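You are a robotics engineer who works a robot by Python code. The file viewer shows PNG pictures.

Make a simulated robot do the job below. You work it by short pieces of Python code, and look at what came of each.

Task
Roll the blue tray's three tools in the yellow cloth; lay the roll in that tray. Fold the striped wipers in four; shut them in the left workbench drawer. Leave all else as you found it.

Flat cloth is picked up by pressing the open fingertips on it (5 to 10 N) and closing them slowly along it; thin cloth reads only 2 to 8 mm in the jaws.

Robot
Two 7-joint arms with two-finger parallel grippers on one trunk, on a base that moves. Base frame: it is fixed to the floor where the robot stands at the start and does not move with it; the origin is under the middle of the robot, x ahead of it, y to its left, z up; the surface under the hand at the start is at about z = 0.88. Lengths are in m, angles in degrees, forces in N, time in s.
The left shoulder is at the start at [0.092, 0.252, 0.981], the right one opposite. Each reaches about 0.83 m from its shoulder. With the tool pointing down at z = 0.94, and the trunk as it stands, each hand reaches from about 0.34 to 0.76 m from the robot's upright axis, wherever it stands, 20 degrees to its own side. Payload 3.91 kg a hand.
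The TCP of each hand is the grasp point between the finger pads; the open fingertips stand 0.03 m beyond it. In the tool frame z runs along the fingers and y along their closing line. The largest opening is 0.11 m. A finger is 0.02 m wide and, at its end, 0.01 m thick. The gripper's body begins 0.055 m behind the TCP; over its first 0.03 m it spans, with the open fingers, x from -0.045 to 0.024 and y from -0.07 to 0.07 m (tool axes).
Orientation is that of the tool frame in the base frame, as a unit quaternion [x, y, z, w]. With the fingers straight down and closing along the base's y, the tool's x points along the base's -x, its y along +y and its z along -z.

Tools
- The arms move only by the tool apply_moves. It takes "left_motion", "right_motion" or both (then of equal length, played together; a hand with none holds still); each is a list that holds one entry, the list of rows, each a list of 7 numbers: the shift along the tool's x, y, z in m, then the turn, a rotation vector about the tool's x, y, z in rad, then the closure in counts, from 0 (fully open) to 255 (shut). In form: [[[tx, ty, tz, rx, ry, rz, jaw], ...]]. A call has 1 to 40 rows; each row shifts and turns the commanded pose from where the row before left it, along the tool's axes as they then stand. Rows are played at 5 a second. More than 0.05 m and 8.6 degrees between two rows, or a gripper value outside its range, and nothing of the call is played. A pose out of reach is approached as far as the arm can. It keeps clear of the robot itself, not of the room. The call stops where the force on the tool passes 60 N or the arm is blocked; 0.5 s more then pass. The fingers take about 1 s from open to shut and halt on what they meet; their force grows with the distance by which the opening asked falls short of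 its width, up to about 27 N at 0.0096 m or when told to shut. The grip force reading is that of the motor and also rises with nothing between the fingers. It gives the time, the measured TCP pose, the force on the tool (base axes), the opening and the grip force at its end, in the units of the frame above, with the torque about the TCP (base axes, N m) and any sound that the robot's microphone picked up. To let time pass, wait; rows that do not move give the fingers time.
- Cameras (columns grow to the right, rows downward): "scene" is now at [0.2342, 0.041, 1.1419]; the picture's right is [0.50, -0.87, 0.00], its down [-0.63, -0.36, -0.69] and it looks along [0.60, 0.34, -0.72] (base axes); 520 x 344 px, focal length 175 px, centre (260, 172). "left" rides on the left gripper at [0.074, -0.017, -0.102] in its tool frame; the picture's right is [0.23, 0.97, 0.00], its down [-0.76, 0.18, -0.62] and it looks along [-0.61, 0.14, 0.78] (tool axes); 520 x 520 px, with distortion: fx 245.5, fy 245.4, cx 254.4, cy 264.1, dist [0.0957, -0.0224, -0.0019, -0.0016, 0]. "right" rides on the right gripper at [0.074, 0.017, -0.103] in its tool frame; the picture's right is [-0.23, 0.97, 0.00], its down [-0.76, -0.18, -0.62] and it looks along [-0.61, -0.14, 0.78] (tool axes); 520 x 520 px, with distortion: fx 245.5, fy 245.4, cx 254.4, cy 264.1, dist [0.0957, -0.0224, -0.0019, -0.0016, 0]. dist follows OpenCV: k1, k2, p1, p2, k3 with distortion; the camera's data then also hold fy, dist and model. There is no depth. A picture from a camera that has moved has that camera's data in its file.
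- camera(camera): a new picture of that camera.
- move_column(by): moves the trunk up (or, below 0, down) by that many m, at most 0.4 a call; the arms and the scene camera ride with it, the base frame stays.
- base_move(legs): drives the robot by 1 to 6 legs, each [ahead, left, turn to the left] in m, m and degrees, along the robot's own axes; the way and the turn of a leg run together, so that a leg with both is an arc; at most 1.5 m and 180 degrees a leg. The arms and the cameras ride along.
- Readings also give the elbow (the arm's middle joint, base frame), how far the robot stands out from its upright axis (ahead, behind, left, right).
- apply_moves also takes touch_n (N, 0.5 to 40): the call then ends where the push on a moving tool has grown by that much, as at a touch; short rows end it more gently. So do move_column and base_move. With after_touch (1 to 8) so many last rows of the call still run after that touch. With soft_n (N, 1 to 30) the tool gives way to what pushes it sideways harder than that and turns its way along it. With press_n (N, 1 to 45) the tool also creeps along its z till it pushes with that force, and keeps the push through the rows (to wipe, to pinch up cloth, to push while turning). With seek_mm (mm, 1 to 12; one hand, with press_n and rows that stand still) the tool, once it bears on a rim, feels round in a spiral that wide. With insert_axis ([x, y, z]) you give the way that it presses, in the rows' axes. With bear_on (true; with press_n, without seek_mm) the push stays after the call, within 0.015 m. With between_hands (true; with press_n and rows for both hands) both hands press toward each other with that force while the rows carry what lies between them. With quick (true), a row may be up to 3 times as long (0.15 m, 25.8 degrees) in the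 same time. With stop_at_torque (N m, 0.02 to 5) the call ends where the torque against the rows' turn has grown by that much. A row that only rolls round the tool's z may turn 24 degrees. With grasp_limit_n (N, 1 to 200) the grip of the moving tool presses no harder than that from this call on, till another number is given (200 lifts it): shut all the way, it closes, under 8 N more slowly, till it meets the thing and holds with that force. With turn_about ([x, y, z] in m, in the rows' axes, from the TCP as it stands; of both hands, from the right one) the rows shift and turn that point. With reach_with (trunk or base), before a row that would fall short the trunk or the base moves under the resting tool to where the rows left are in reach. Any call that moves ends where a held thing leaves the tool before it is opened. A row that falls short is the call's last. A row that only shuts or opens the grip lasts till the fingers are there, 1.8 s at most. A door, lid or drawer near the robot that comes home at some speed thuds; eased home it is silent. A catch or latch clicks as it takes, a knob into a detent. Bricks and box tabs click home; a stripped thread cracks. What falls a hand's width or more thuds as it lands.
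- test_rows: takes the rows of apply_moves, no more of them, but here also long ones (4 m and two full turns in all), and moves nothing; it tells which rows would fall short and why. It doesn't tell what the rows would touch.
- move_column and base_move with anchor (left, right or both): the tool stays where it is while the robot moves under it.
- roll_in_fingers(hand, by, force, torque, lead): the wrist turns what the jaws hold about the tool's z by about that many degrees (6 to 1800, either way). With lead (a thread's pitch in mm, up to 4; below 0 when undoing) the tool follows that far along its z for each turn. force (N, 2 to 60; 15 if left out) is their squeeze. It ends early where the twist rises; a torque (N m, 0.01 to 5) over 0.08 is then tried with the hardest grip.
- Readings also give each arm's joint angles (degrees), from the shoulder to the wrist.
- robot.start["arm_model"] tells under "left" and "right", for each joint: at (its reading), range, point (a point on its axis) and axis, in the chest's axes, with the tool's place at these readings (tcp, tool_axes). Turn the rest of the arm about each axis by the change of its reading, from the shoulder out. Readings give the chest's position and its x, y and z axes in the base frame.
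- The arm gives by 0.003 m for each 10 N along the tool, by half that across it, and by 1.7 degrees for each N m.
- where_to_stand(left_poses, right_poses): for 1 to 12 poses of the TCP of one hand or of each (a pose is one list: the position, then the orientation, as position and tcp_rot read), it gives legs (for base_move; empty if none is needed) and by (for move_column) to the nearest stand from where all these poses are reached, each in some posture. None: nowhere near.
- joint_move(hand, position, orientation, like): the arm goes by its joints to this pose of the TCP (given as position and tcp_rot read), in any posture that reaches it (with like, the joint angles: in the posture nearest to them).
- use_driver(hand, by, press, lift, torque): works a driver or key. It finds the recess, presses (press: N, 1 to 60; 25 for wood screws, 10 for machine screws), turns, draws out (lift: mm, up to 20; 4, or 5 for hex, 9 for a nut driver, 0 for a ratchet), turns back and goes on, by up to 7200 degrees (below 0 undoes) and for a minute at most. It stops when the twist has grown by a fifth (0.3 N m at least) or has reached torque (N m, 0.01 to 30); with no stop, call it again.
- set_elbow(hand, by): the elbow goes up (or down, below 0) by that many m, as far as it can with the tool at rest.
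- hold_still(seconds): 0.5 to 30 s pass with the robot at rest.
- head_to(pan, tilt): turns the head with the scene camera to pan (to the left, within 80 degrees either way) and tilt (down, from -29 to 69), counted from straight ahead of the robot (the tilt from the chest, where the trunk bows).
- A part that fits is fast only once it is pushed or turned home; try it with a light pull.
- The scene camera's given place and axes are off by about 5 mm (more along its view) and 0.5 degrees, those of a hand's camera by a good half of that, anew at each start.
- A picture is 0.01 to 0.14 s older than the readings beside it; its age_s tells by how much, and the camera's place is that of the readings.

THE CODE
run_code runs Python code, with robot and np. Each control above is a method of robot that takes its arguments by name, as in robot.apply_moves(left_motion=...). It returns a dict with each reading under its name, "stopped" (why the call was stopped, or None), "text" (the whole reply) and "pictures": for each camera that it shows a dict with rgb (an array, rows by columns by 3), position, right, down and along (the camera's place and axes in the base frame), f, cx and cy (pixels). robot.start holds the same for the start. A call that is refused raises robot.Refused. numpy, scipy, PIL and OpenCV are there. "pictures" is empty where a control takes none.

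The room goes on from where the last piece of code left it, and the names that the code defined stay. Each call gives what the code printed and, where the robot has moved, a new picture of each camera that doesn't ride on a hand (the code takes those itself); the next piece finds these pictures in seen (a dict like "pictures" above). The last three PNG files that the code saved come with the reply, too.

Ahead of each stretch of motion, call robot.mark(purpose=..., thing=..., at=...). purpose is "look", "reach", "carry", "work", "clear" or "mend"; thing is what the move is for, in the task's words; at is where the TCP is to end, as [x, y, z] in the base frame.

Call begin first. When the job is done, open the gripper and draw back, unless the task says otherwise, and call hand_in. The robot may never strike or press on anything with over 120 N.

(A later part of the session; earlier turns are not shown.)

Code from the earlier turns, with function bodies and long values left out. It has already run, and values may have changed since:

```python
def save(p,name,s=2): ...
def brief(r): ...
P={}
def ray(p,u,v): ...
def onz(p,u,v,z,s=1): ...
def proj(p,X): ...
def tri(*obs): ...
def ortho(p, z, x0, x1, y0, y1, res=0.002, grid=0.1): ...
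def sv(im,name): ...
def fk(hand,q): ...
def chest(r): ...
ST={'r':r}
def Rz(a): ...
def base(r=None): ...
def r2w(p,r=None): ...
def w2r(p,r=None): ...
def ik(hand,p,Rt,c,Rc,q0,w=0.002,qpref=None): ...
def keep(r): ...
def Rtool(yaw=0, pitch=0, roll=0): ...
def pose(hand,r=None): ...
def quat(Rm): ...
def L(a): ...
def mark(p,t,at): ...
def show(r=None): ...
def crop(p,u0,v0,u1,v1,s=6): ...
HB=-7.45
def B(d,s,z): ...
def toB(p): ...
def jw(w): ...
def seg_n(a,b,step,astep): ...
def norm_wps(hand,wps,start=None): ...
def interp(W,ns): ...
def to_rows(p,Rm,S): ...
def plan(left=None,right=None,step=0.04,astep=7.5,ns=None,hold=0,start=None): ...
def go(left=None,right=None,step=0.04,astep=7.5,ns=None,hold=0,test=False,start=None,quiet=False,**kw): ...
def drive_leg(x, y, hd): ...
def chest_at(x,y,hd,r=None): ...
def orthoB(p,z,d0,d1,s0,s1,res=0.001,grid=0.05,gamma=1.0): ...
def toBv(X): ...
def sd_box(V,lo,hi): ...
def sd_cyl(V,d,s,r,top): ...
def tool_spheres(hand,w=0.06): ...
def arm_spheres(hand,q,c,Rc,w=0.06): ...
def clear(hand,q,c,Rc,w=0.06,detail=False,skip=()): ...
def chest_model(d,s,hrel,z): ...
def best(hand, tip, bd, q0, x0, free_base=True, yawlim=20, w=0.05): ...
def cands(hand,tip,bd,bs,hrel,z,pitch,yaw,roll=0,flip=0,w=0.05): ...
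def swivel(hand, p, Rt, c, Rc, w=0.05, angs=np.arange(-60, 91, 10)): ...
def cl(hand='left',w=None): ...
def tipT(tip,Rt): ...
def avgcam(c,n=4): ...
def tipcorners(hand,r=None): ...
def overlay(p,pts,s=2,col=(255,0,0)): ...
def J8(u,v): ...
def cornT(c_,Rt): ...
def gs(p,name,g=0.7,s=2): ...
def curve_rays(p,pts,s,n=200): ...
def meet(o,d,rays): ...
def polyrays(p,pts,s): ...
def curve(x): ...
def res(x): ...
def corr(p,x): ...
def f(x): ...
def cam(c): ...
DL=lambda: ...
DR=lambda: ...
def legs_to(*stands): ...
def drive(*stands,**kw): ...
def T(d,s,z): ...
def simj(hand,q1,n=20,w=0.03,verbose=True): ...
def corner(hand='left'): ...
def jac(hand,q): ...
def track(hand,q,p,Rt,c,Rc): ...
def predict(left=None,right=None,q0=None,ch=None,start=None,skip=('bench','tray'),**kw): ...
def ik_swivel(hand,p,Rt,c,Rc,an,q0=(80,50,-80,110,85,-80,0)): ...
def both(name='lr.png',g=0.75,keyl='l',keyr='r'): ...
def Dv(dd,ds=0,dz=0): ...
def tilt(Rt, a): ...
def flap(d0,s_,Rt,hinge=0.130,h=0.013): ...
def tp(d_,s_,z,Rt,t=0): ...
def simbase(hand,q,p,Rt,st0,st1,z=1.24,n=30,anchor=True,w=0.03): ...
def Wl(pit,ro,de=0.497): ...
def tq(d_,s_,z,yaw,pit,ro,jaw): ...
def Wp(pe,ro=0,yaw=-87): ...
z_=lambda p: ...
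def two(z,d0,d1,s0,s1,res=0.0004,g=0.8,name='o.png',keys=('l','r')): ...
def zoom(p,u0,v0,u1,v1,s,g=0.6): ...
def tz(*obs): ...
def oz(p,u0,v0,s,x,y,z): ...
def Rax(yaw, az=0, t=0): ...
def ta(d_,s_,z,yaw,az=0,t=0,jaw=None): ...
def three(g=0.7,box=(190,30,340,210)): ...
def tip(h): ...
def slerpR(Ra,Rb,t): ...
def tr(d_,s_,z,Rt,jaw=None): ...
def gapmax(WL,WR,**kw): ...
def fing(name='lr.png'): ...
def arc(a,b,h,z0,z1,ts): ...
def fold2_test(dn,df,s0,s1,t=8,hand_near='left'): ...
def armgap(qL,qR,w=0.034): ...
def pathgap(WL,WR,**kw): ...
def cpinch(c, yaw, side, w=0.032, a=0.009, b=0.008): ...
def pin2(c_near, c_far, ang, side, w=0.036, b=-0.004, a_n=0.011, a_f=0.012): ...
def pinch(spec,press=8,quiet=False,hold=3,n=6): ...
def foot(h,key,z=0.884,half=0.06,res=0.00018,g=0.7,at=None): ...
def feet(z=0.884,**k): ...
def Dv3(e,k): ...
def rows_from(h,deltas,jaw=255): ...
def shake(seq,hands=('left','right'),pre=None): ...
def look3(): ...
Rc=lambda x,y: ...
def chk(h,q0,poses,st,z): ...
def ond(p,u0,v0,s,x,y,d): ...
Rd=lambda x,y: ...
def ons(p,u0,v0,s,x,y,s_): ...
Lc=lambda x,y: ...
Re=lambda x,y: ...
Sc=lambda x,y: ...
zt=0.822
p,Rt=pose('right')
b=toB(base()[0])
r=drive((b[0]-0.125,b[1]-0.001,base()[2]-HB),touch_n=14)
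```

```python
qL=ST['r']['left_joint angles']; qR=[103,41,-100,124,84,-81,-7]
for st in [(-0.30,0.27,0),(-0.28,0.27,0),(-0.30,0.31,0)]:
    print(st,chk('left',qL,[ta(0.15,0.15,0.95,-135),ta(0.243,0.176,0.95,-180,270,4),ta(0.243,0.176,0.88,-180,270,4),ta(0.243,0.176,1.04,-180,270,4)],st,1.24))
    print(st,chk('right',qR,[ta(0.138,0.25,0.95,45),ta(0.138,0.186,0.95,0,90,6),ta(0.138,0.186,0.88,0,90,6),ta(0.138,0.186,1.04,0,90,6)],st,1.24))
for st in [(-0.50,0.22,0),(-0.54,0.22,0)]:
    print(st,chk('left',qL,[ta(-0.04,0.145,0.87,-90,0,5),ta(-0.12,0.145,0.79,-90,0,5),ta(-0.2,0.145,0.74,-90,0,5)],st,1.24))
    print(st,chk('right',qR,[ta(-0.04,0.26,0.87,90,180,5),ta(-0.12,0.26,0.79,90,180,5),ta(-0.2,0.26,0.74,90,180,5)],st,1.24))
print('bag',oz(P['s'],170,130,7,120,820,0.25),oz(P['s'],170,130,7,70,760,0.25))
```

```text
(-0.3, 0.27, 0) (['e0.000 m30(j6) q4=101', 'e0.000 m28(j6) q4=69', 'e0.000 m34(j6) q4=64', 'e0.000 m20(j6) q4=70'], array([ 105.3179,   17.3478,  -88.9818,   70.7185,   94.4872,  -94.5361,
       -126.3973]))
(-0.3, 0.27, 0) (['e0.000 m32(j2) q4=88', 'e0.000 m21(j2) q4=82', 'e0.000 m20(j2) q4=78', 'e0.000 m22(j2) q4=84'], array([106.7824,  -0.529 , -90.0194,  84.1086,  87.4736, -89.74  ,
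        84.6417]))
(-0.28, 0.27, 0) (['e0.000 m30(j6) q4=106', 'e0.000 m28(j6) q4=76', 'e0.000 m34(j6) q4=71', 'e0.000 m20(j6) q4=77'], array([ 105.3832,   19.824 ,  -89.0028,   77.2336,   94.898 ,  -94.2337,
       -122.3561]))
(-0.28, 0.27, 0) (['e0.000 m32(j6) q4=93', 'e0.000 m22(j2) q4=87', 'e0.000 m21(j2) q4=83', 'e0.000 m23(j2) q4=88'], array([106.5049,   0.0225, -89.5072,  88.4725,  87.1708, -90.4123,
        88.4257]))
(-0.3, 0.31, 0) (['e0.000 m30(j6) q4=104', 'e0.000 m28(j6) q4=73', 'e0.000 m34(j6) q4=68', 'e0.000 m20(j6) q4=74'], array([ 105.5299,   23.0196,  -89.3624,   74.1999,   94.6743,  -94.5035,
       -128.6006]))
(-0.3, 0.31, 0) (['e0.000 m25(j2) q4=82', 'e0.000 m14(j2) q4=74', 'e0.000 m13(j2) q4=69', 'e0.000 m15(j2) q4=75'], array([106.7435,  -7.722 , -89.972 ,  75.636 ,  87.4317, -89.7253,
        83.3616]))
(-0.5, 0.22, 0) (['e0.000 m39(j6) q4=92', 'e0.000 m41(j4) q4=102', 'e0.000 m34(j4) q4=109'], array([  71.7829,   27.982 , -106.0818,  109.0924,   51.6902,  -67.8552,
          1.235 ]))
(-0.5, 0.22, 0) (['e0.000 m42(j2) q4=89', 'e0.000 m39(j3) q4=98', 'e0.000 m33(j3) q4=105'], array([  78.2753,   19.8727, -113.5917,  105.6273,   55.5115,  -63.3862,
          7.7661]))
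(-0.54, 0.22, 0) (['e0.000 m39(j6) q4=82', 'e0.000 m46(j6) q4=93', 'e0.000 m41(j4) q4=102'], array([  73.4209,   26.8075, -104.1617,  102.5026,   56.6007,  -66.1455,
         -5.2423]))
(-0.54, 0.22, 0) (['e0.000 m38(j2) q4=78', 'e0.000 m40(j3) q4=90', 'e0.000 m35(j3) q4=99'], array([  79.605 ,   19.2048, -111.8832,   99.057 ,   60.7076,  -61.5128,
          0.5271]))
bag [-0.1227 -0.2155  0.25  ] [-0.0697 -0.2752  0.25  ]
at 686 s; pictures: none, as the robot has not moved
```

```python
j=jw(0.038); j1=jw(0.11)
p,Rt=pose('right')
WR=[ta(-0.293,0.347,0.785,180,90,80,jaw=j1),ta(-0.293,0.35,0.86,178,90,60,jaw=j1),ta(-0.25,0.35,0.93,140,90,30,jaw=jw(0.07)),ta(-0.18,0.30,0.97,70,90,10,jaw=j),ta(-0.115,0.185,0.97,0,90,6,jaw=j)]
WL=[ta(-0.172,0.135,0.95,-92,jaw=j),ta(-0.15,0.13,0.96,-100,jaw=j),ta(-0.10,0.12,0.97,-125,jaw=j),ta(-0.04,0.13,0.97,-155,jaw=j),ta(0.005,0.16,0.97,-180,270,4,jaw=j)]
print(toB(tip('left')))
predict(WL,WR); print(pathgap(WL,WR,astep=8)); r=go(left=WL,right=WR,astep=8,test=True)
```

```text
[-0.1771  0.1338  0.9456]
  pred left q [  99.   13.  -91.   63.   90.  -89. -130.] elb [-0.201 -0.055  1.21 ] clear (0.441, {}) err 0.0001 limit (26, 6) minj6 86
  pred right q [  70.   -4.  -59.   88.   45. -114.   70.] elb [-0.245  0.449  1.07 ] clear (0.377, {}) err 0.0975 limit (0, 6) minj6 114
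(0.006, 27)
30 rows: right hand would fall short: row 2, 3, 4, 5, 6, 7, 8, 9, 10, 11, 12, 13, 14, 15, 16, 17, 18, 19, 20, 21, 22, 23, 24 (row 2: the arm would meet the robot's body; short by 0.008 m and 2.0 degrees; the last pose is in reach with the trunk moved by -0.15 m; with reach_with the robot looks for a place from which the rows are in reach)
at 686 s; pictures: scene
```

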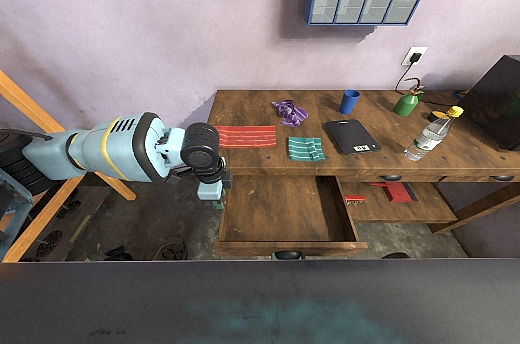

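```python
cands={
'a':[ta(-0.286,0.347,0.80,180,90,80,jaw=j1),ta(-0.288,0.36,0.85,195,105,62,jaw=j1),ta(-0.22,0.38,0.91,170,100,40,jaw=jw(0.07)),ta(-0.15,0.34,0.96,100,90,15,jaw=j),ta(-0.115,0.185,0.97,0,90,6,jaw=j)],
'b':[ta(-0.286,0.347,0.80,180,90,84,jaw=j1),ta(-0.286,0.347,0.85,180,90,80,jaw=j1),ta(-0.18,0.36,0.88,180,90,65,jaw=jw(0.07)),ta(-0.10,0.36,0.94,140,90,30,jaw=j),ta(-0.10,0.30,0.97,70,90,10,jaw=j),ta(-0.115,0.185,0.97,0,90,6,jaw=j)],
'c':[ta(-0.286,0.347,0.80,184,94,84,jaw=j1),ta(-0.288,0.347,0.85,195,105,80,jaw=j1),ta(-0.20,0.35,0.88,195,105,65,jaw=jw(0.07)),ta(-0.12,0.35,0.94,140,100,30,jaw=j),ta(-0.11,0.30,0.97,70,90,10,jaw=j),ta(-0.115,0.185,0.97,0,90,6,jaw=j)]}
for k,W in cands.items():
    print(k); predict(right=W); go(right=W,astep=8,test=True)
```

```text
a
  pred right q [  70.   -4.  -58.   88.   44. -115.   69.] elb [-0.247  0.447  1.067] clear (0.299, {}) err 0.0165 limit (0, 6) minj6 90
33 rows: right hand would fall short: row 3, 4, 5, 6, 7, 8, 9, 10, 11, 12, 13, 14, 15, 16, 17, 18, 19, 20, 22, 33 (row 3: the arm would meet the robot's body; short by 0.009 m and 3.0 degrees; the last pose is in reach with the trunk moved by -0.15 m; with reach_with the robot looks for a place from which the rows are in reach)
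b
  pred right q [  70.   -4.  -58.   88.   44. -115.   69.] elb [-0.246  0.447  1.068] clear (0.321, {}) err 0.0 limit (0, 6) minj6 99
33 rows: right hand would fall short: row 4, 5, 6, 7, 8, 9, 10, 11, 12, 13, 14, 15, 16, 17, 18, 19, 20, 21, 22, 23, 24 (row 4: the arm would meet the robot's body; short by 0.023 m and 2.0 degrees; the last pose is in reach with the trunk moved by -0.15 m; with reach_with the robot looks for a place from which the rows are in reach)
c
  pred right q [  70.   -4.  -58.   88.   44. -115.   70.] elb [-0.246  0.448  1.068] clear (0.287, {}) err 0.0 limit (0, 6) minj6 86
34 rows: right hand would fall short: row 4, 5, 6, 7, 8, 9, 10, 11, 12, 13, 14, 15, 16, 17, 18, 20, 22, 23, 24, 25, 26, 27 (row 4: the arm would meet the robot's body; short by 0.022 m and 5.0 degrees; the last pose is in reach with the trunk moved by -0.15 m; with reach_with the robot looks for a place from which the rows are in reach)
at 686 s; pictures: scene
```

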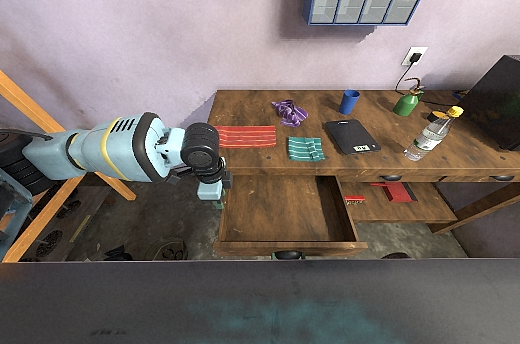

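```python
tail=[ta(-0.10,0.40,0.96,125,90,22,jaw=j),ta(-0.11,0.30,0.97,70,90,8,jaw=j),ta(-0.115,0.185,0.97,0,90,6,jaw=j)]
cands={
'd':[ta(-0.286,0.347,0.802,180,90,86,jaw=j1),ta(-0.292,0.46,0.805,190,100,84,jaw=j1),ta(-0.295,0.50,0.86,195,105,70,jaw=jw(0.08)),ta(-0.18,0.48,0.91,170,100,48,jaw=jw(0.06))]+tail,
'e':[ta(-0.286,0.347,0.802,180,90,86,jaw=j1),ta(-0.292,0.44,0.805,180,90,82,jaw=j1),ta(-0.292,0.50,0.86,180,90,66,jaw=jw(0.08)),ta(-0.18,0.48,0.91,165,90,45,jaw=jw(0.06))]+tail,
'f':[ta(-0.286,0.347,0.802,180,90,86,jaw=j1),ta(-0.305,0.40,0.81,205,115,82,jaw=j1),ta(-0.305,0.42,0.86,215,125,68,jaw=jw(0.08)),ta(-0.18,0.42,0.91,180,110,45,jaw=jw(0.06))]+tail}
for k,W in cands.items():
    print(k); predict(right=W); go(right=W,astep=8.3,step=0.048,test=True)
```

```text
d
  pred right q [ 93.   3. -86.  88.  73. -92.  83.] elb [-0.202  0.487  1.177] clear (0.286, {}) err 0.0002 limit (0, 6) minj6 67
33 rows: right hand would fall short: row 32, 33 (row 32: the arm would meet the other arm; short by 0.004 m and 2.0 degrees; the last pose is in reach with the trunk moved by -0.15 m; with reach_with the robot looks for a place from which the rows are in reach)
e
  pred right q [  83.    2.  -74.   88.   62. -103.   79.] elb [-0.216  0.477  1.126] clear (0.279, {}) err 0.0158 limit (0, 6) minj6 80
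31 rows: right hand would fall short: row 7, 8, 9, 10, 11, 12, 13, 14 (row 7: joint 4 at its end (1 is at the shoulder); short by 0.007 m and 1.0 degrees; the last pose is in reach with the trunk moved by -0.15 m; with reach_with the robot looks for a place from which the rows are in reach)
f
  pred right q [ 93.   3. -86.  88.  73. -92.  83.] elb [-0.202  0.487  1.177] clear (0.286, {}) err 0.0002 limit (0, 6) minj6 65
36 rows: right hand would fall short: row 35, 36 (row 35: the arm would meet the other arm; short by 0.004 m and 2.0 degrees; the last pose is in reach with the trunk moved by -0.15 m; with reach_with the robot looks for a place from which the rows are in reach)
at 686 s; pictures: scene
```

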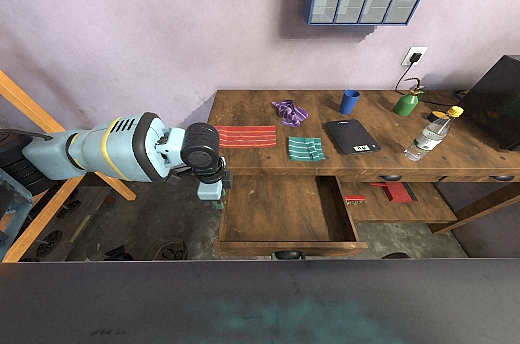

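```python
WR=[ta(-0.287,0.347,0.803,180,90,86,jaw=j1),ta(-0.308,0.40,0.815,205,115,82,jaw=jw(0.05)),ta(-0.308,0.42,0.865,215,125,68,jaw=j),ta(-0.18,0.42,0.91,180,110,45,jaw=j)]+tail
WL=[ta(-0.177,0.134,0.946,-90,jaw=j),ta(-0.175,0.134,0.947,-90,jaw=j),ta(-0.172,0.133,0.95,-92,jaw=j),ta(-0.14,0.13,0.96,-105,jaw=j),ta(-0.09,0.125,0.97,-130,jaw=j),ta(-0.03,0.135,0.97,-160,jaw=j),ta(0.008,0.16,0.97,-180,270,4,jaw=j)]
print(pathgap(WL,WR,astep=8.3,step=0.048)); r=go(left=WL,right=WR,astep=8.3,step=0.048,test=True)
if 'every row' in r['text']:
    p,Rt=pose('right'); mark('clear','left workbench drawer',WR[-1][0])
    go(right=[(p-Dv(0.001,0,0),Rt,j1)],ns=[2],hold=1,quiet=True); print(ST['r']['right_gripper_width'])
    go(left=WL,right=WR,astep=8.3,step=0.048)
    P['s']=avgcam('scene'); sv(zoom(P['s'],150,100,400,270,6,0.6),'s.png')
```

```text
(0.018, 35)
36 rows: every row is in reach
0.1098
t 695.3 stop: None | base [-0.2128, 0.5563, -7.7] chest [-0.2048, 0.5578, 1.2407] head [-0.1, 52.0]
  left [0.3605, 0.5694, 0.9994] [0.997, -0.067, -0.035, 0.0] F [-0.3, -0.1, -0.5] w 0.0379 g 0.1 q [98.4, 13.1, -90.0, 62.1, 89.4, -89.3, -131.1] elb [0.1801, 0.808, 1.2079]
  right [0.231, 0.5611, 1.0] [0.068, 0.996, -0.004, 0.052] F [-0.3, 0.5, 0.0] w 0.0382 g 0.1 q [83.6, 1.8, -74.9, 87.6, 63.2, -101.9, 79.9] elb [0.098, 0.283, 1.131]
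  >> left joints allow a turn about the tool's z of: [40.0, -300.0]
  >> right joints allow a turn about the tool's z of: [100.0, -250.0]
at 695 s; pictures: scene, s.png
```

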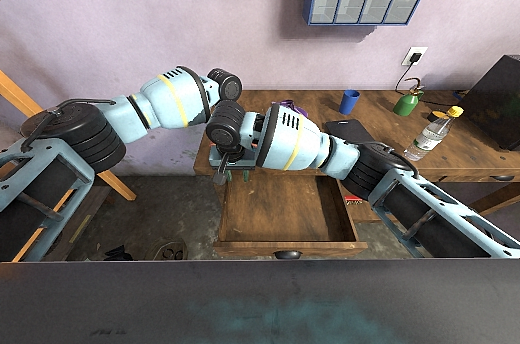

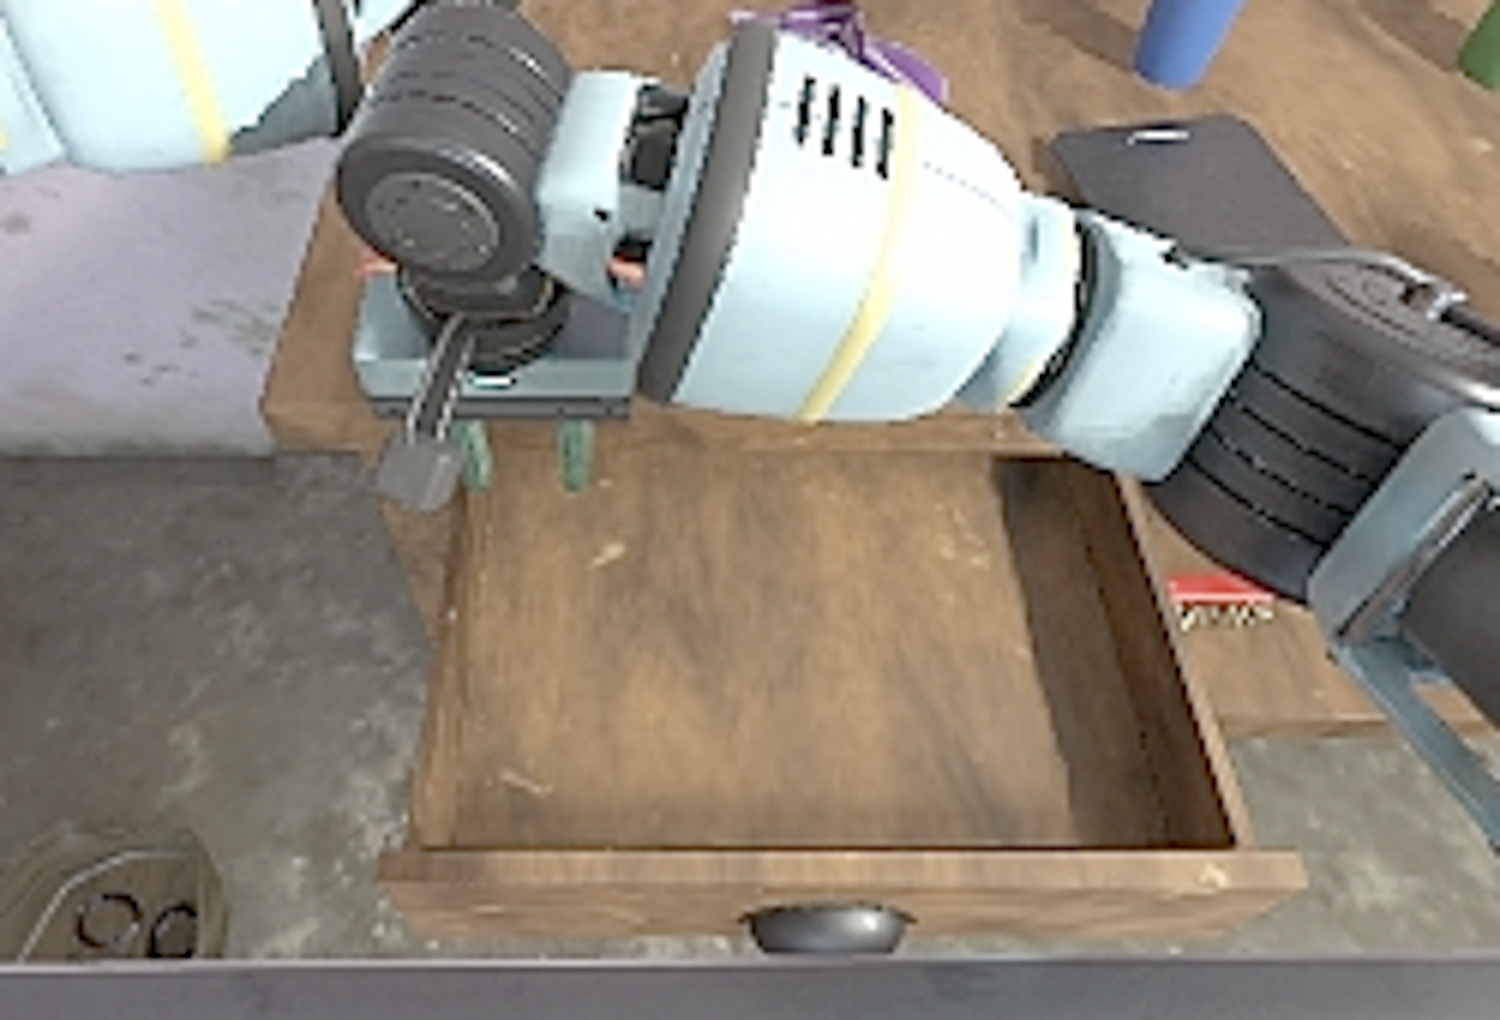

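```python
P['l']=avgcam('left'); P['r']=avgcam('right'); sv(zoom(P['l'],0,0,520,520,2,0.6),'l.png'); sv(zoom(P['r'],0,0,520,340,2,0.7),'r.png')
```

```text
at 695 s; pictures: l.png, r.png
```

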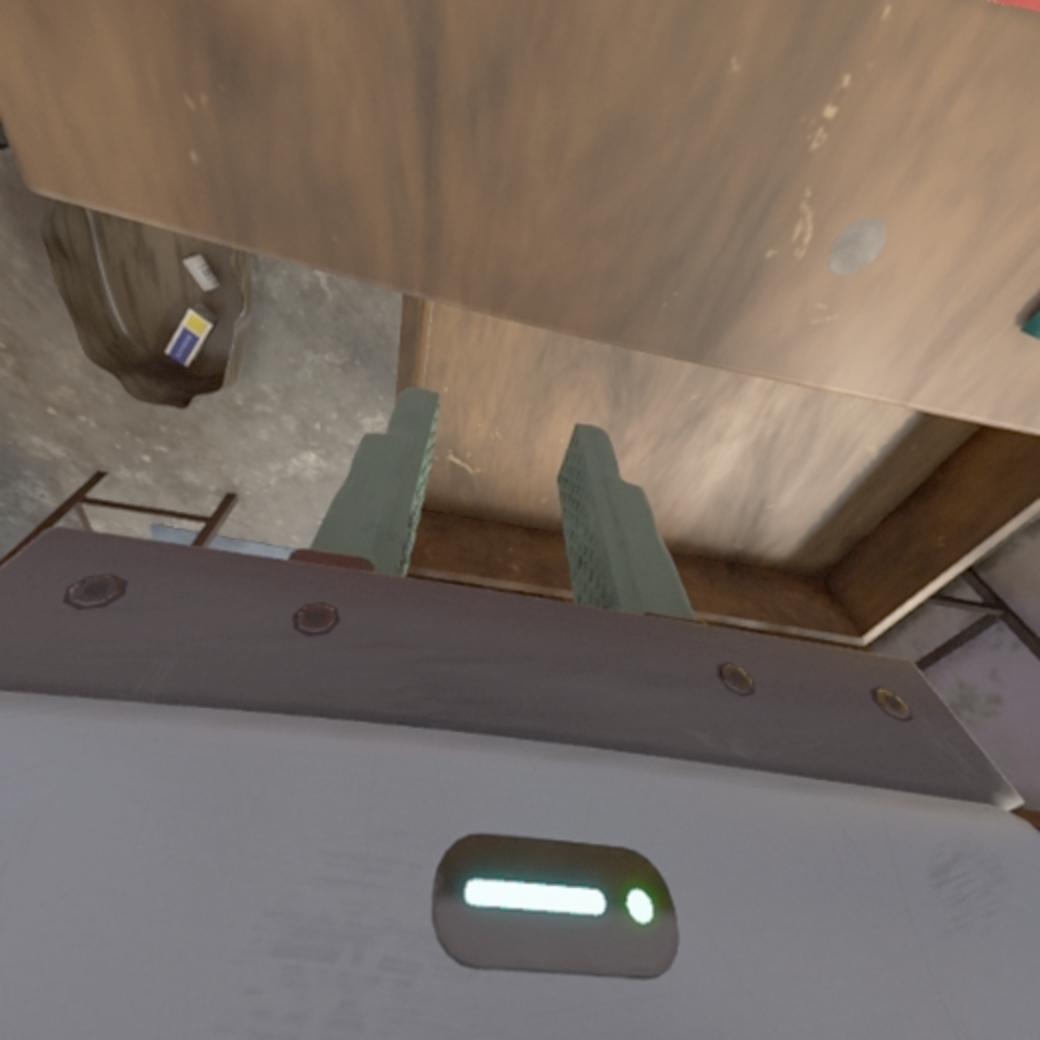

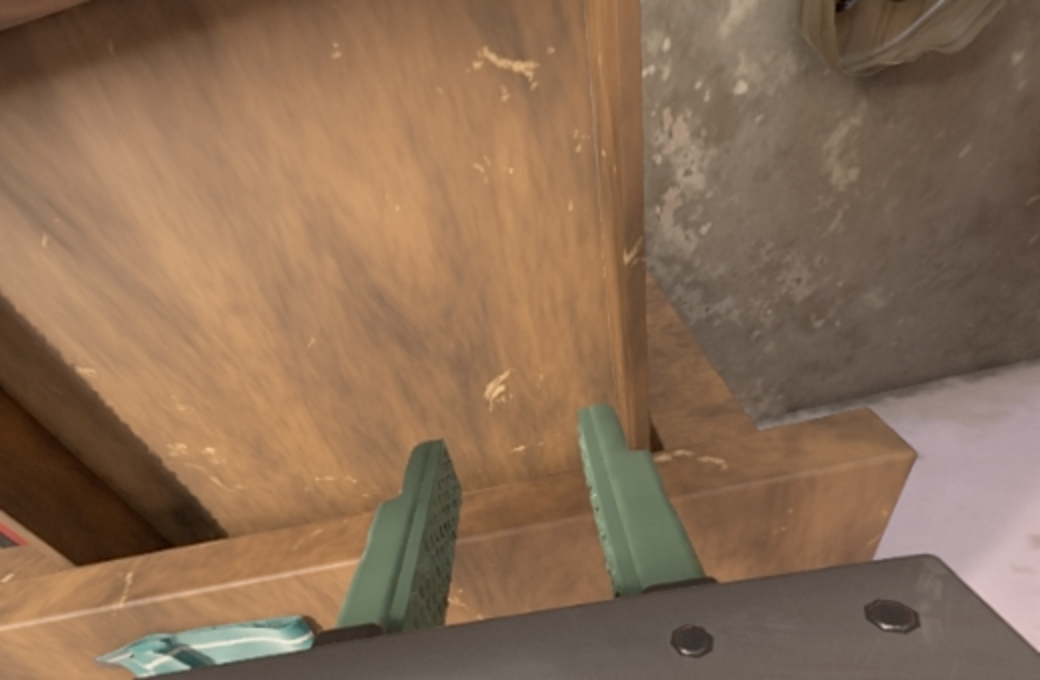

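```python
print(tz((P['l'],0,0,2,461,462),(P['s'],150,100,6,527,780)),tz((P['r'],0,0,2,507,65),(P['s'],150,100,6,527,780)),tz((P['l'],0,0,2,461,462),(P['r'],0,0,2,507,65)))
print('front-right floor corner',tz((P['l'],0,0,2,822,577),(P['l'],0,0,2,822,577)) if False else ond(P['l'],0,0,2,822,577,-0.26), ond(P['l'],0,0,2,425,512,-0.26))
mark('reach','red striped wiper',B(0.138,0.186,0.91))
drive((-0.335,0.255,0))
print(toB(tip('left')),toB(tip('right')))
both(); two(0.884,0.08,0.30,0.02,0.34,res=0.0004,g=0.7)
```

```text
(array([-0.1831,  0.1558,  0.717 ]), [0.0004, 0.0004]) (array([-0.1859,  0.1617,  0.7299]), [0.005, 0.005]) (array([-0.1836,  0.1612,  0.7159]), [0.005, 0.005])
front-right floor corner [-0.26    0.5893  0.7024] [-0.26    0.1296  0.7085]
t 697.5 stop: None | base [0.0059, 0.5263, -7.0] chest [0.0105, 0.5227, 1.2408] head [-0.1, 52.0]
  left [0.5759, 0.5376, 1.0] [0.997, -0.064, -0.034, -0.001] F [-0.4, 0.2, -0.3] w 0.0379 g 0.1 q [98.4, 13.1, -90.0, 62.2, 89.4, -89.3, -131.0] elb [0.3951, 0.7748, 1.2079]
  right [0.4466, 0.5281, 1.0007] [0.063, 0.997, -0.003, 0.053] F [0.1, 0.7, -0.5] w 0.0382 g 0.2 q [83.7, 1.9, -74.9, 87.7, 63.2, -101.8, 79.7] elb [0.3151, 0.2491, 1.1321]
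  base [-0.3367  0.2485  0.    ] 0.5
[0.225  0.1634 0.9701] [0.1032 0.1895 0.9709]
at 698 s; pictures: scene, lr.png, o.png
```

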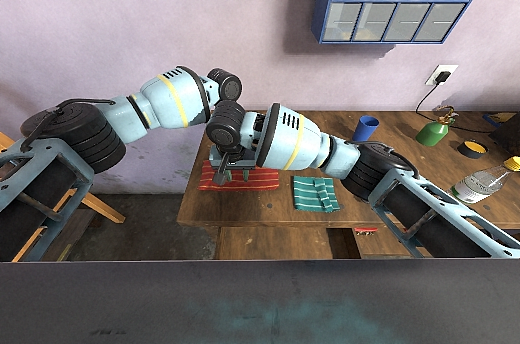

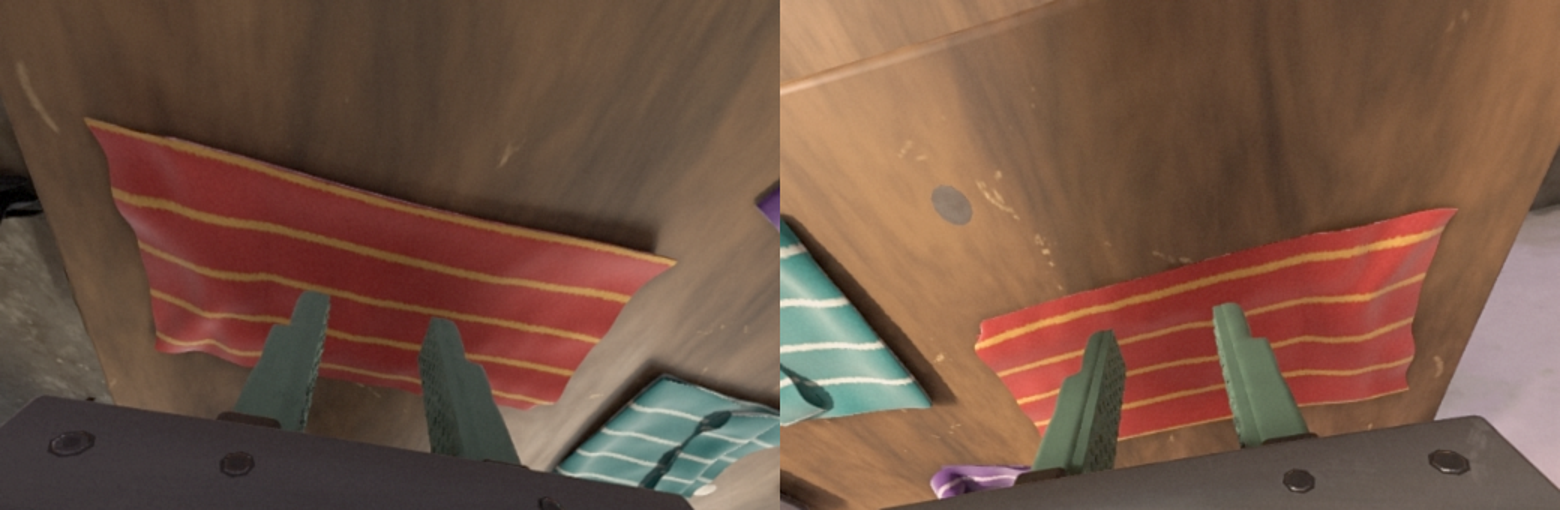

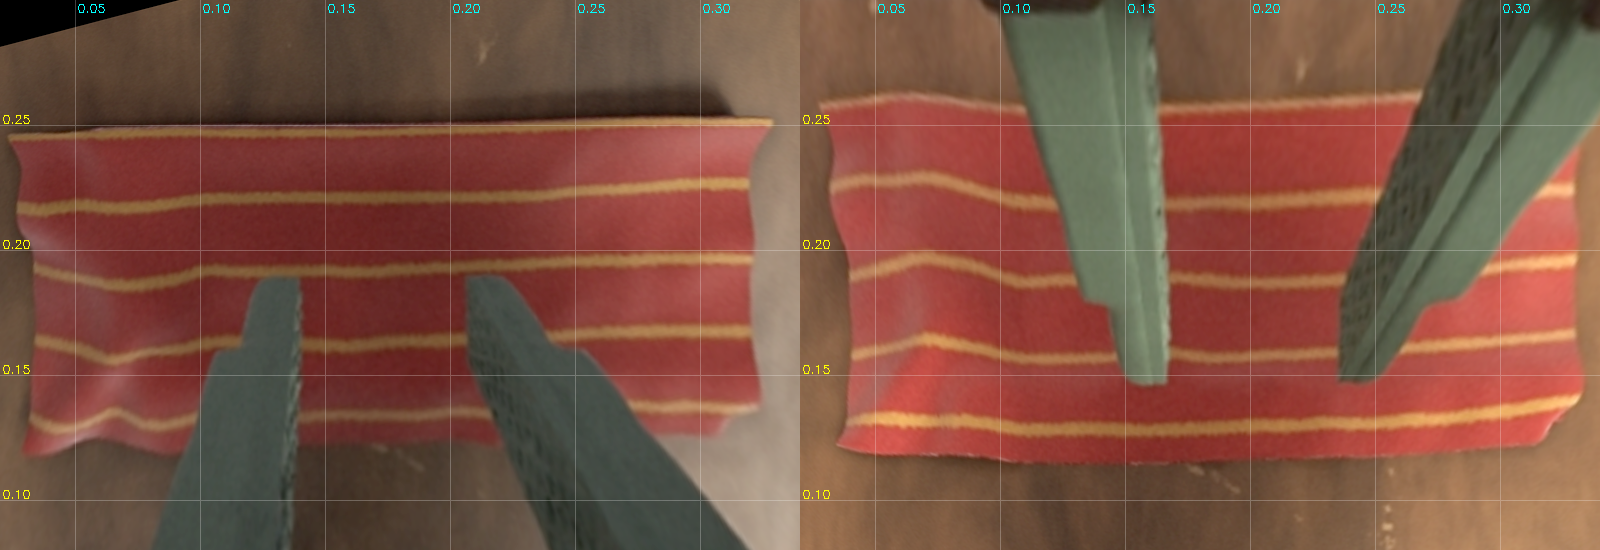

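```python
j=jw(0.04)
WL=[ta(0.238,0.174,0.92,-179,270,6,jaw=j),ta(0.240,0.175,0.897,-179,270,6,jaw=j)]
WR=[ta(0.132,0.184,0.92,1,90,7,jaw=j),ta(0.137,0.1835,0.897,1,90,7,jaw=j)]
predict(WL,WR); print(pathgap(WL,WR)); r=go(left=WL,right=WR,test=True)
if 'every row' in r['text']:
    go(left=WL,right=WR); feet(); fing()
```

```text
pred left q [  92.    5.  -92.   45.   88.  -85. -139.] elb [0.014 0.001 1.171] clear (0.252, {}) err 0.0 limit (27, 6) minj6 85
  pred right q [ 80.  -0. -79.  76.  58. -92.  72.] elb [-0.004  0.47   1.108] clear (0.295, {}) err 0.0 limit (17, 6) minj6 92
(-0.01, 2)
3 rows: every row is in reach
t 698.6 stop: None | base [0.0061, 0.5263, -7.0] chest [0.0112, 0.5228, 1.2409] head [-0.1, 52.0]
  left [0.5916, 0.5241, 0.927] [0.997, -0.057, -0.051, -0.002] F [-0.5, 0.0, 0.0] w 0.041 g 0.1 q [91.7, 4.7, -90.6, 44.9, 86.8, -85.2, -139.0] elb [0.3859, 0.7269, 1.169]
  right [0.4807, 0.5295, 0.927] [0.057, 0.997, -0.006, 0.06] F [0.3, 0.1, -0.1] w 0.0413 g 0.0 q [79.2, -0.5, -78.8, 75.7, 57.2, -92.4, 71.8] elb [0.307, 0.2642, 1.106]
  >> left joints allow a turn about the tool's z of: [30.0, -310.0]
  >> right joints allow a turn about the tool's z of: [120.0, -250.0]
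at 699 s; pictures: scene, o.png, lr.png
```

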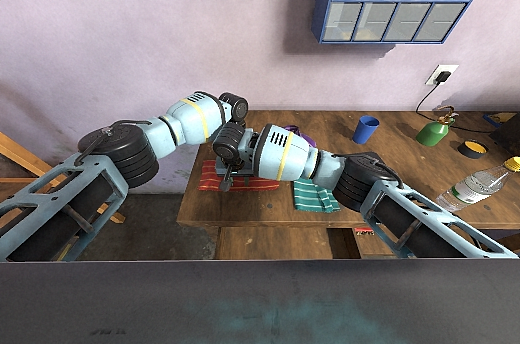

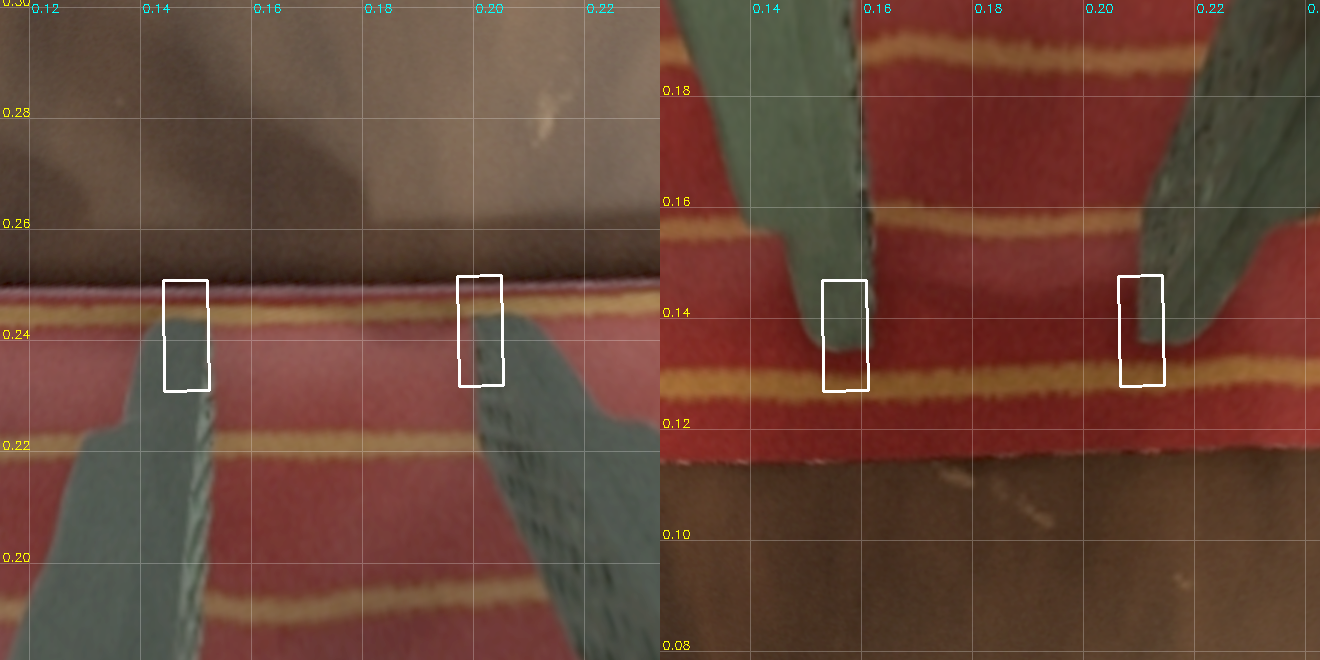

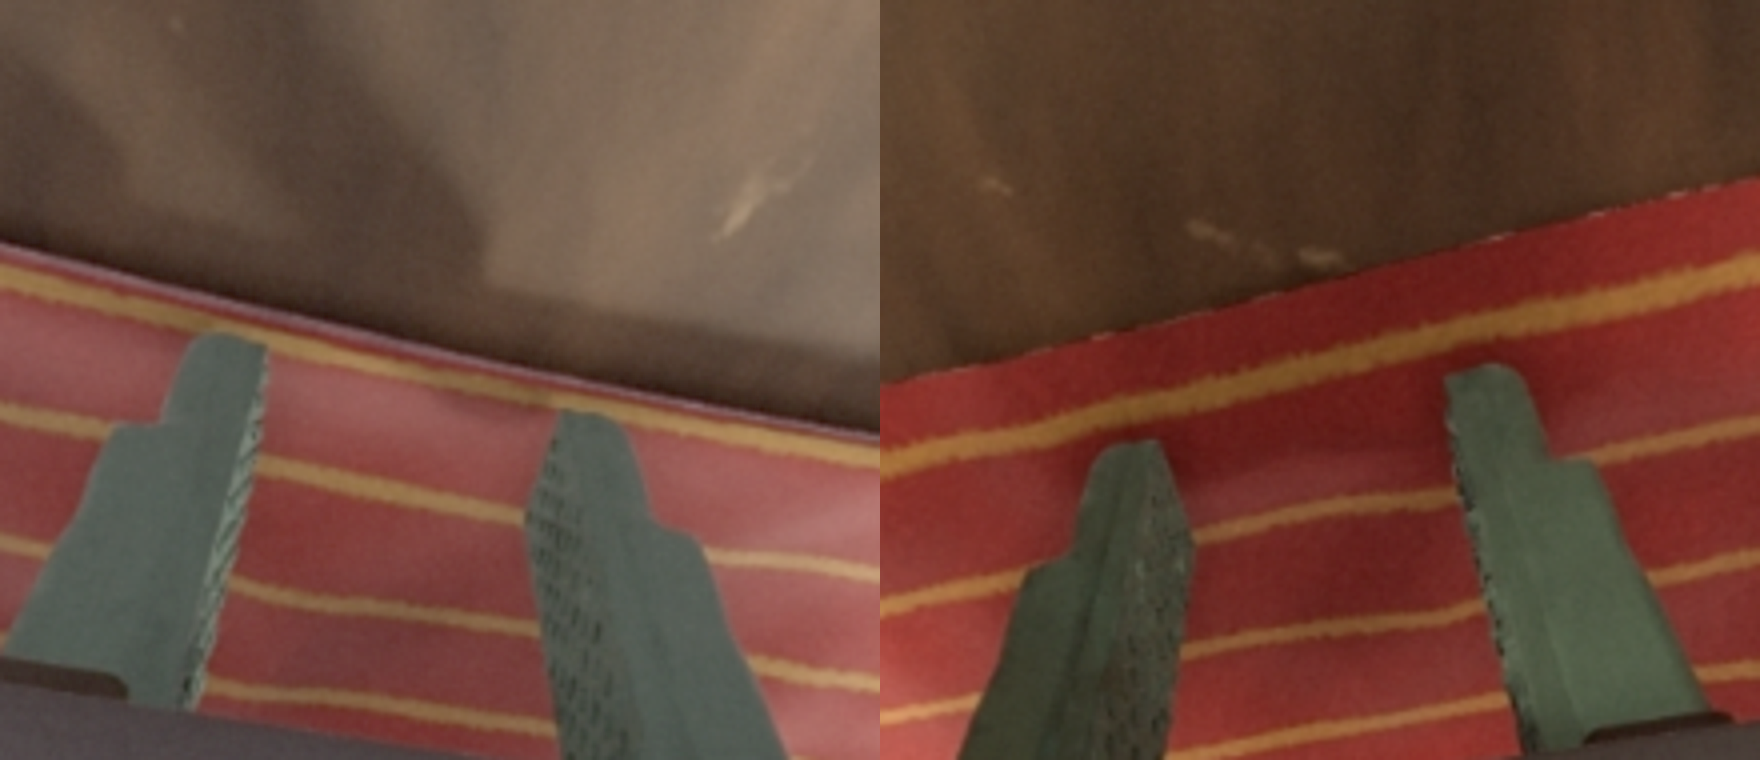

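```python
WL=[ta(0.239,0.175,0.888,-179,270,6,jaw=j)]; WR=[ta(0.142,0.1835,0.888,1,90,7.5,jaw=j)]
r=go(left=WL,right=WR,test=True)
if 'every row' in r['text']:
    go(left=WL,right=WR,quiet=True)
    r=pinch({'left':np.zeros(3),'right':np.zeros(3)},press=8,n=8)
    fing()
```

```text
1 rows: every row is in reach
t 714.0 stop: None | base [0.0061, 0.5263, -7.0] chest [0.0095, 0.5229, 1.2407] head [-0.1, 52.0]
  left [0.5881, 0.5239, 0.909] [0.997, -0.053, -0.053, -0.005] F [-1.3, 1.3, 10.3] w 0.0024 g 27.1 q [89.7, 3.8, -90.3, 43.1, 85.4, -84.2, -139.3] elb [0.3829, 0.7219, 1.1581]
  right [0.4865, 0.529, 0.9119] [0.056, 0.996, -0.006, 0.066] F [0.4, -0.4, 6.6] w 0.0032 g 11.8 q [77.9, -1.1, -79.1, 73.0, 55.3, -90.4, 70.1] elb [0.3041, 0.2681, 1.0992]
  >> left joints allow a turn about the tool's z of: [30.0, -310.0]
  >> right joints allow a turn about the tool's z of: [120.0, -250.0]
  !! left off by [-0.0003 -0.0001 -0.0081]
  !! right off by [ 0.0013  0.     -0.0047]
at 714 s; pictures: scene, lr.png
```

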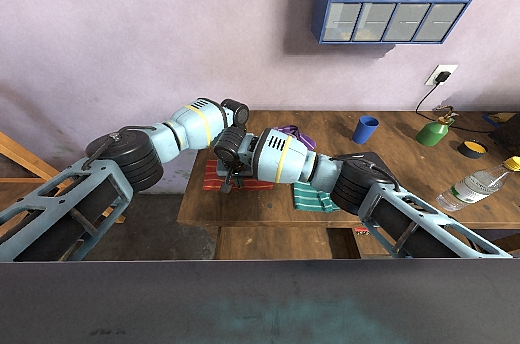

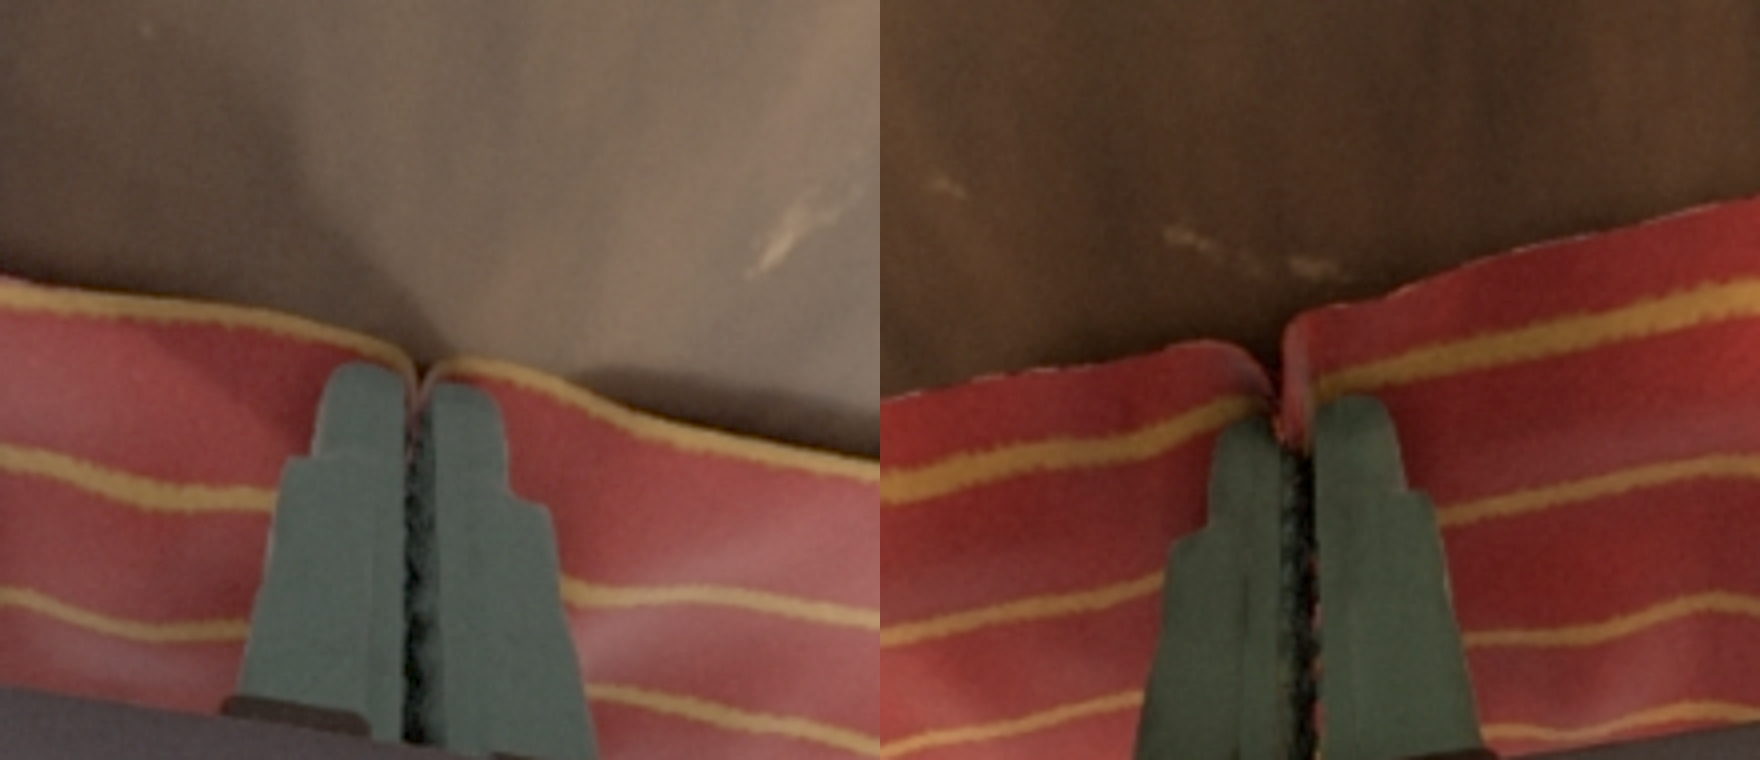

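```python
both('a.png')
mark('work','red striped wiper',B(0.14,0.18,1.07))
WL=[ta(0.239,0.175,0.884,-179,270,6,jaw=255),ta(0.239,0.175,0.915,-179,270,6,jaw=255)]; WR=[ta(0.143,0.1835,0.886,1,90,7.5,jaw=255),ta(0.142,0.1835,0.915,1,90,7.5,jaw=255)]
go(left=WL,right=WR,ns=[3,3]); both(); fing('f.png')
```

```text
t 715.7 stop: None | base [0.0061, 0.5263, -7.0] chest [0.011, 0.523, 1.2407] head [-0.1, 52.0]
  left [0.5889, 0.5239, 0.941] [0.997, -0.058, -0.053, -0.006] F [-2.7, 0.0, -0.7] w 0.0024 g 27.0 q [92.3, 5.6, -88.7, 47.2, 85.7, -87.4, -137.7] elb [0.3881, 0.732, 1.1733]
  right [0.485, 0.5284, 0.9413] [0.056, 0.996, -0.002, 0.067] F [2.0, 0.2, -0.1] w 0.0032 g 11.7 q [79.6, -0.3, -77.0, 76.5, 56.6, -93.7, 71.3] elb [0.3081, 0.2631, 1.1089]
  >> left joints allow a turn about the tool's z of: [30.0, -310.0]
  >> right joints allow a turn about the tool's z of: [120.0, -250.0]
at 716 s; pictures: scene, a.png, lr.png, f.png
```

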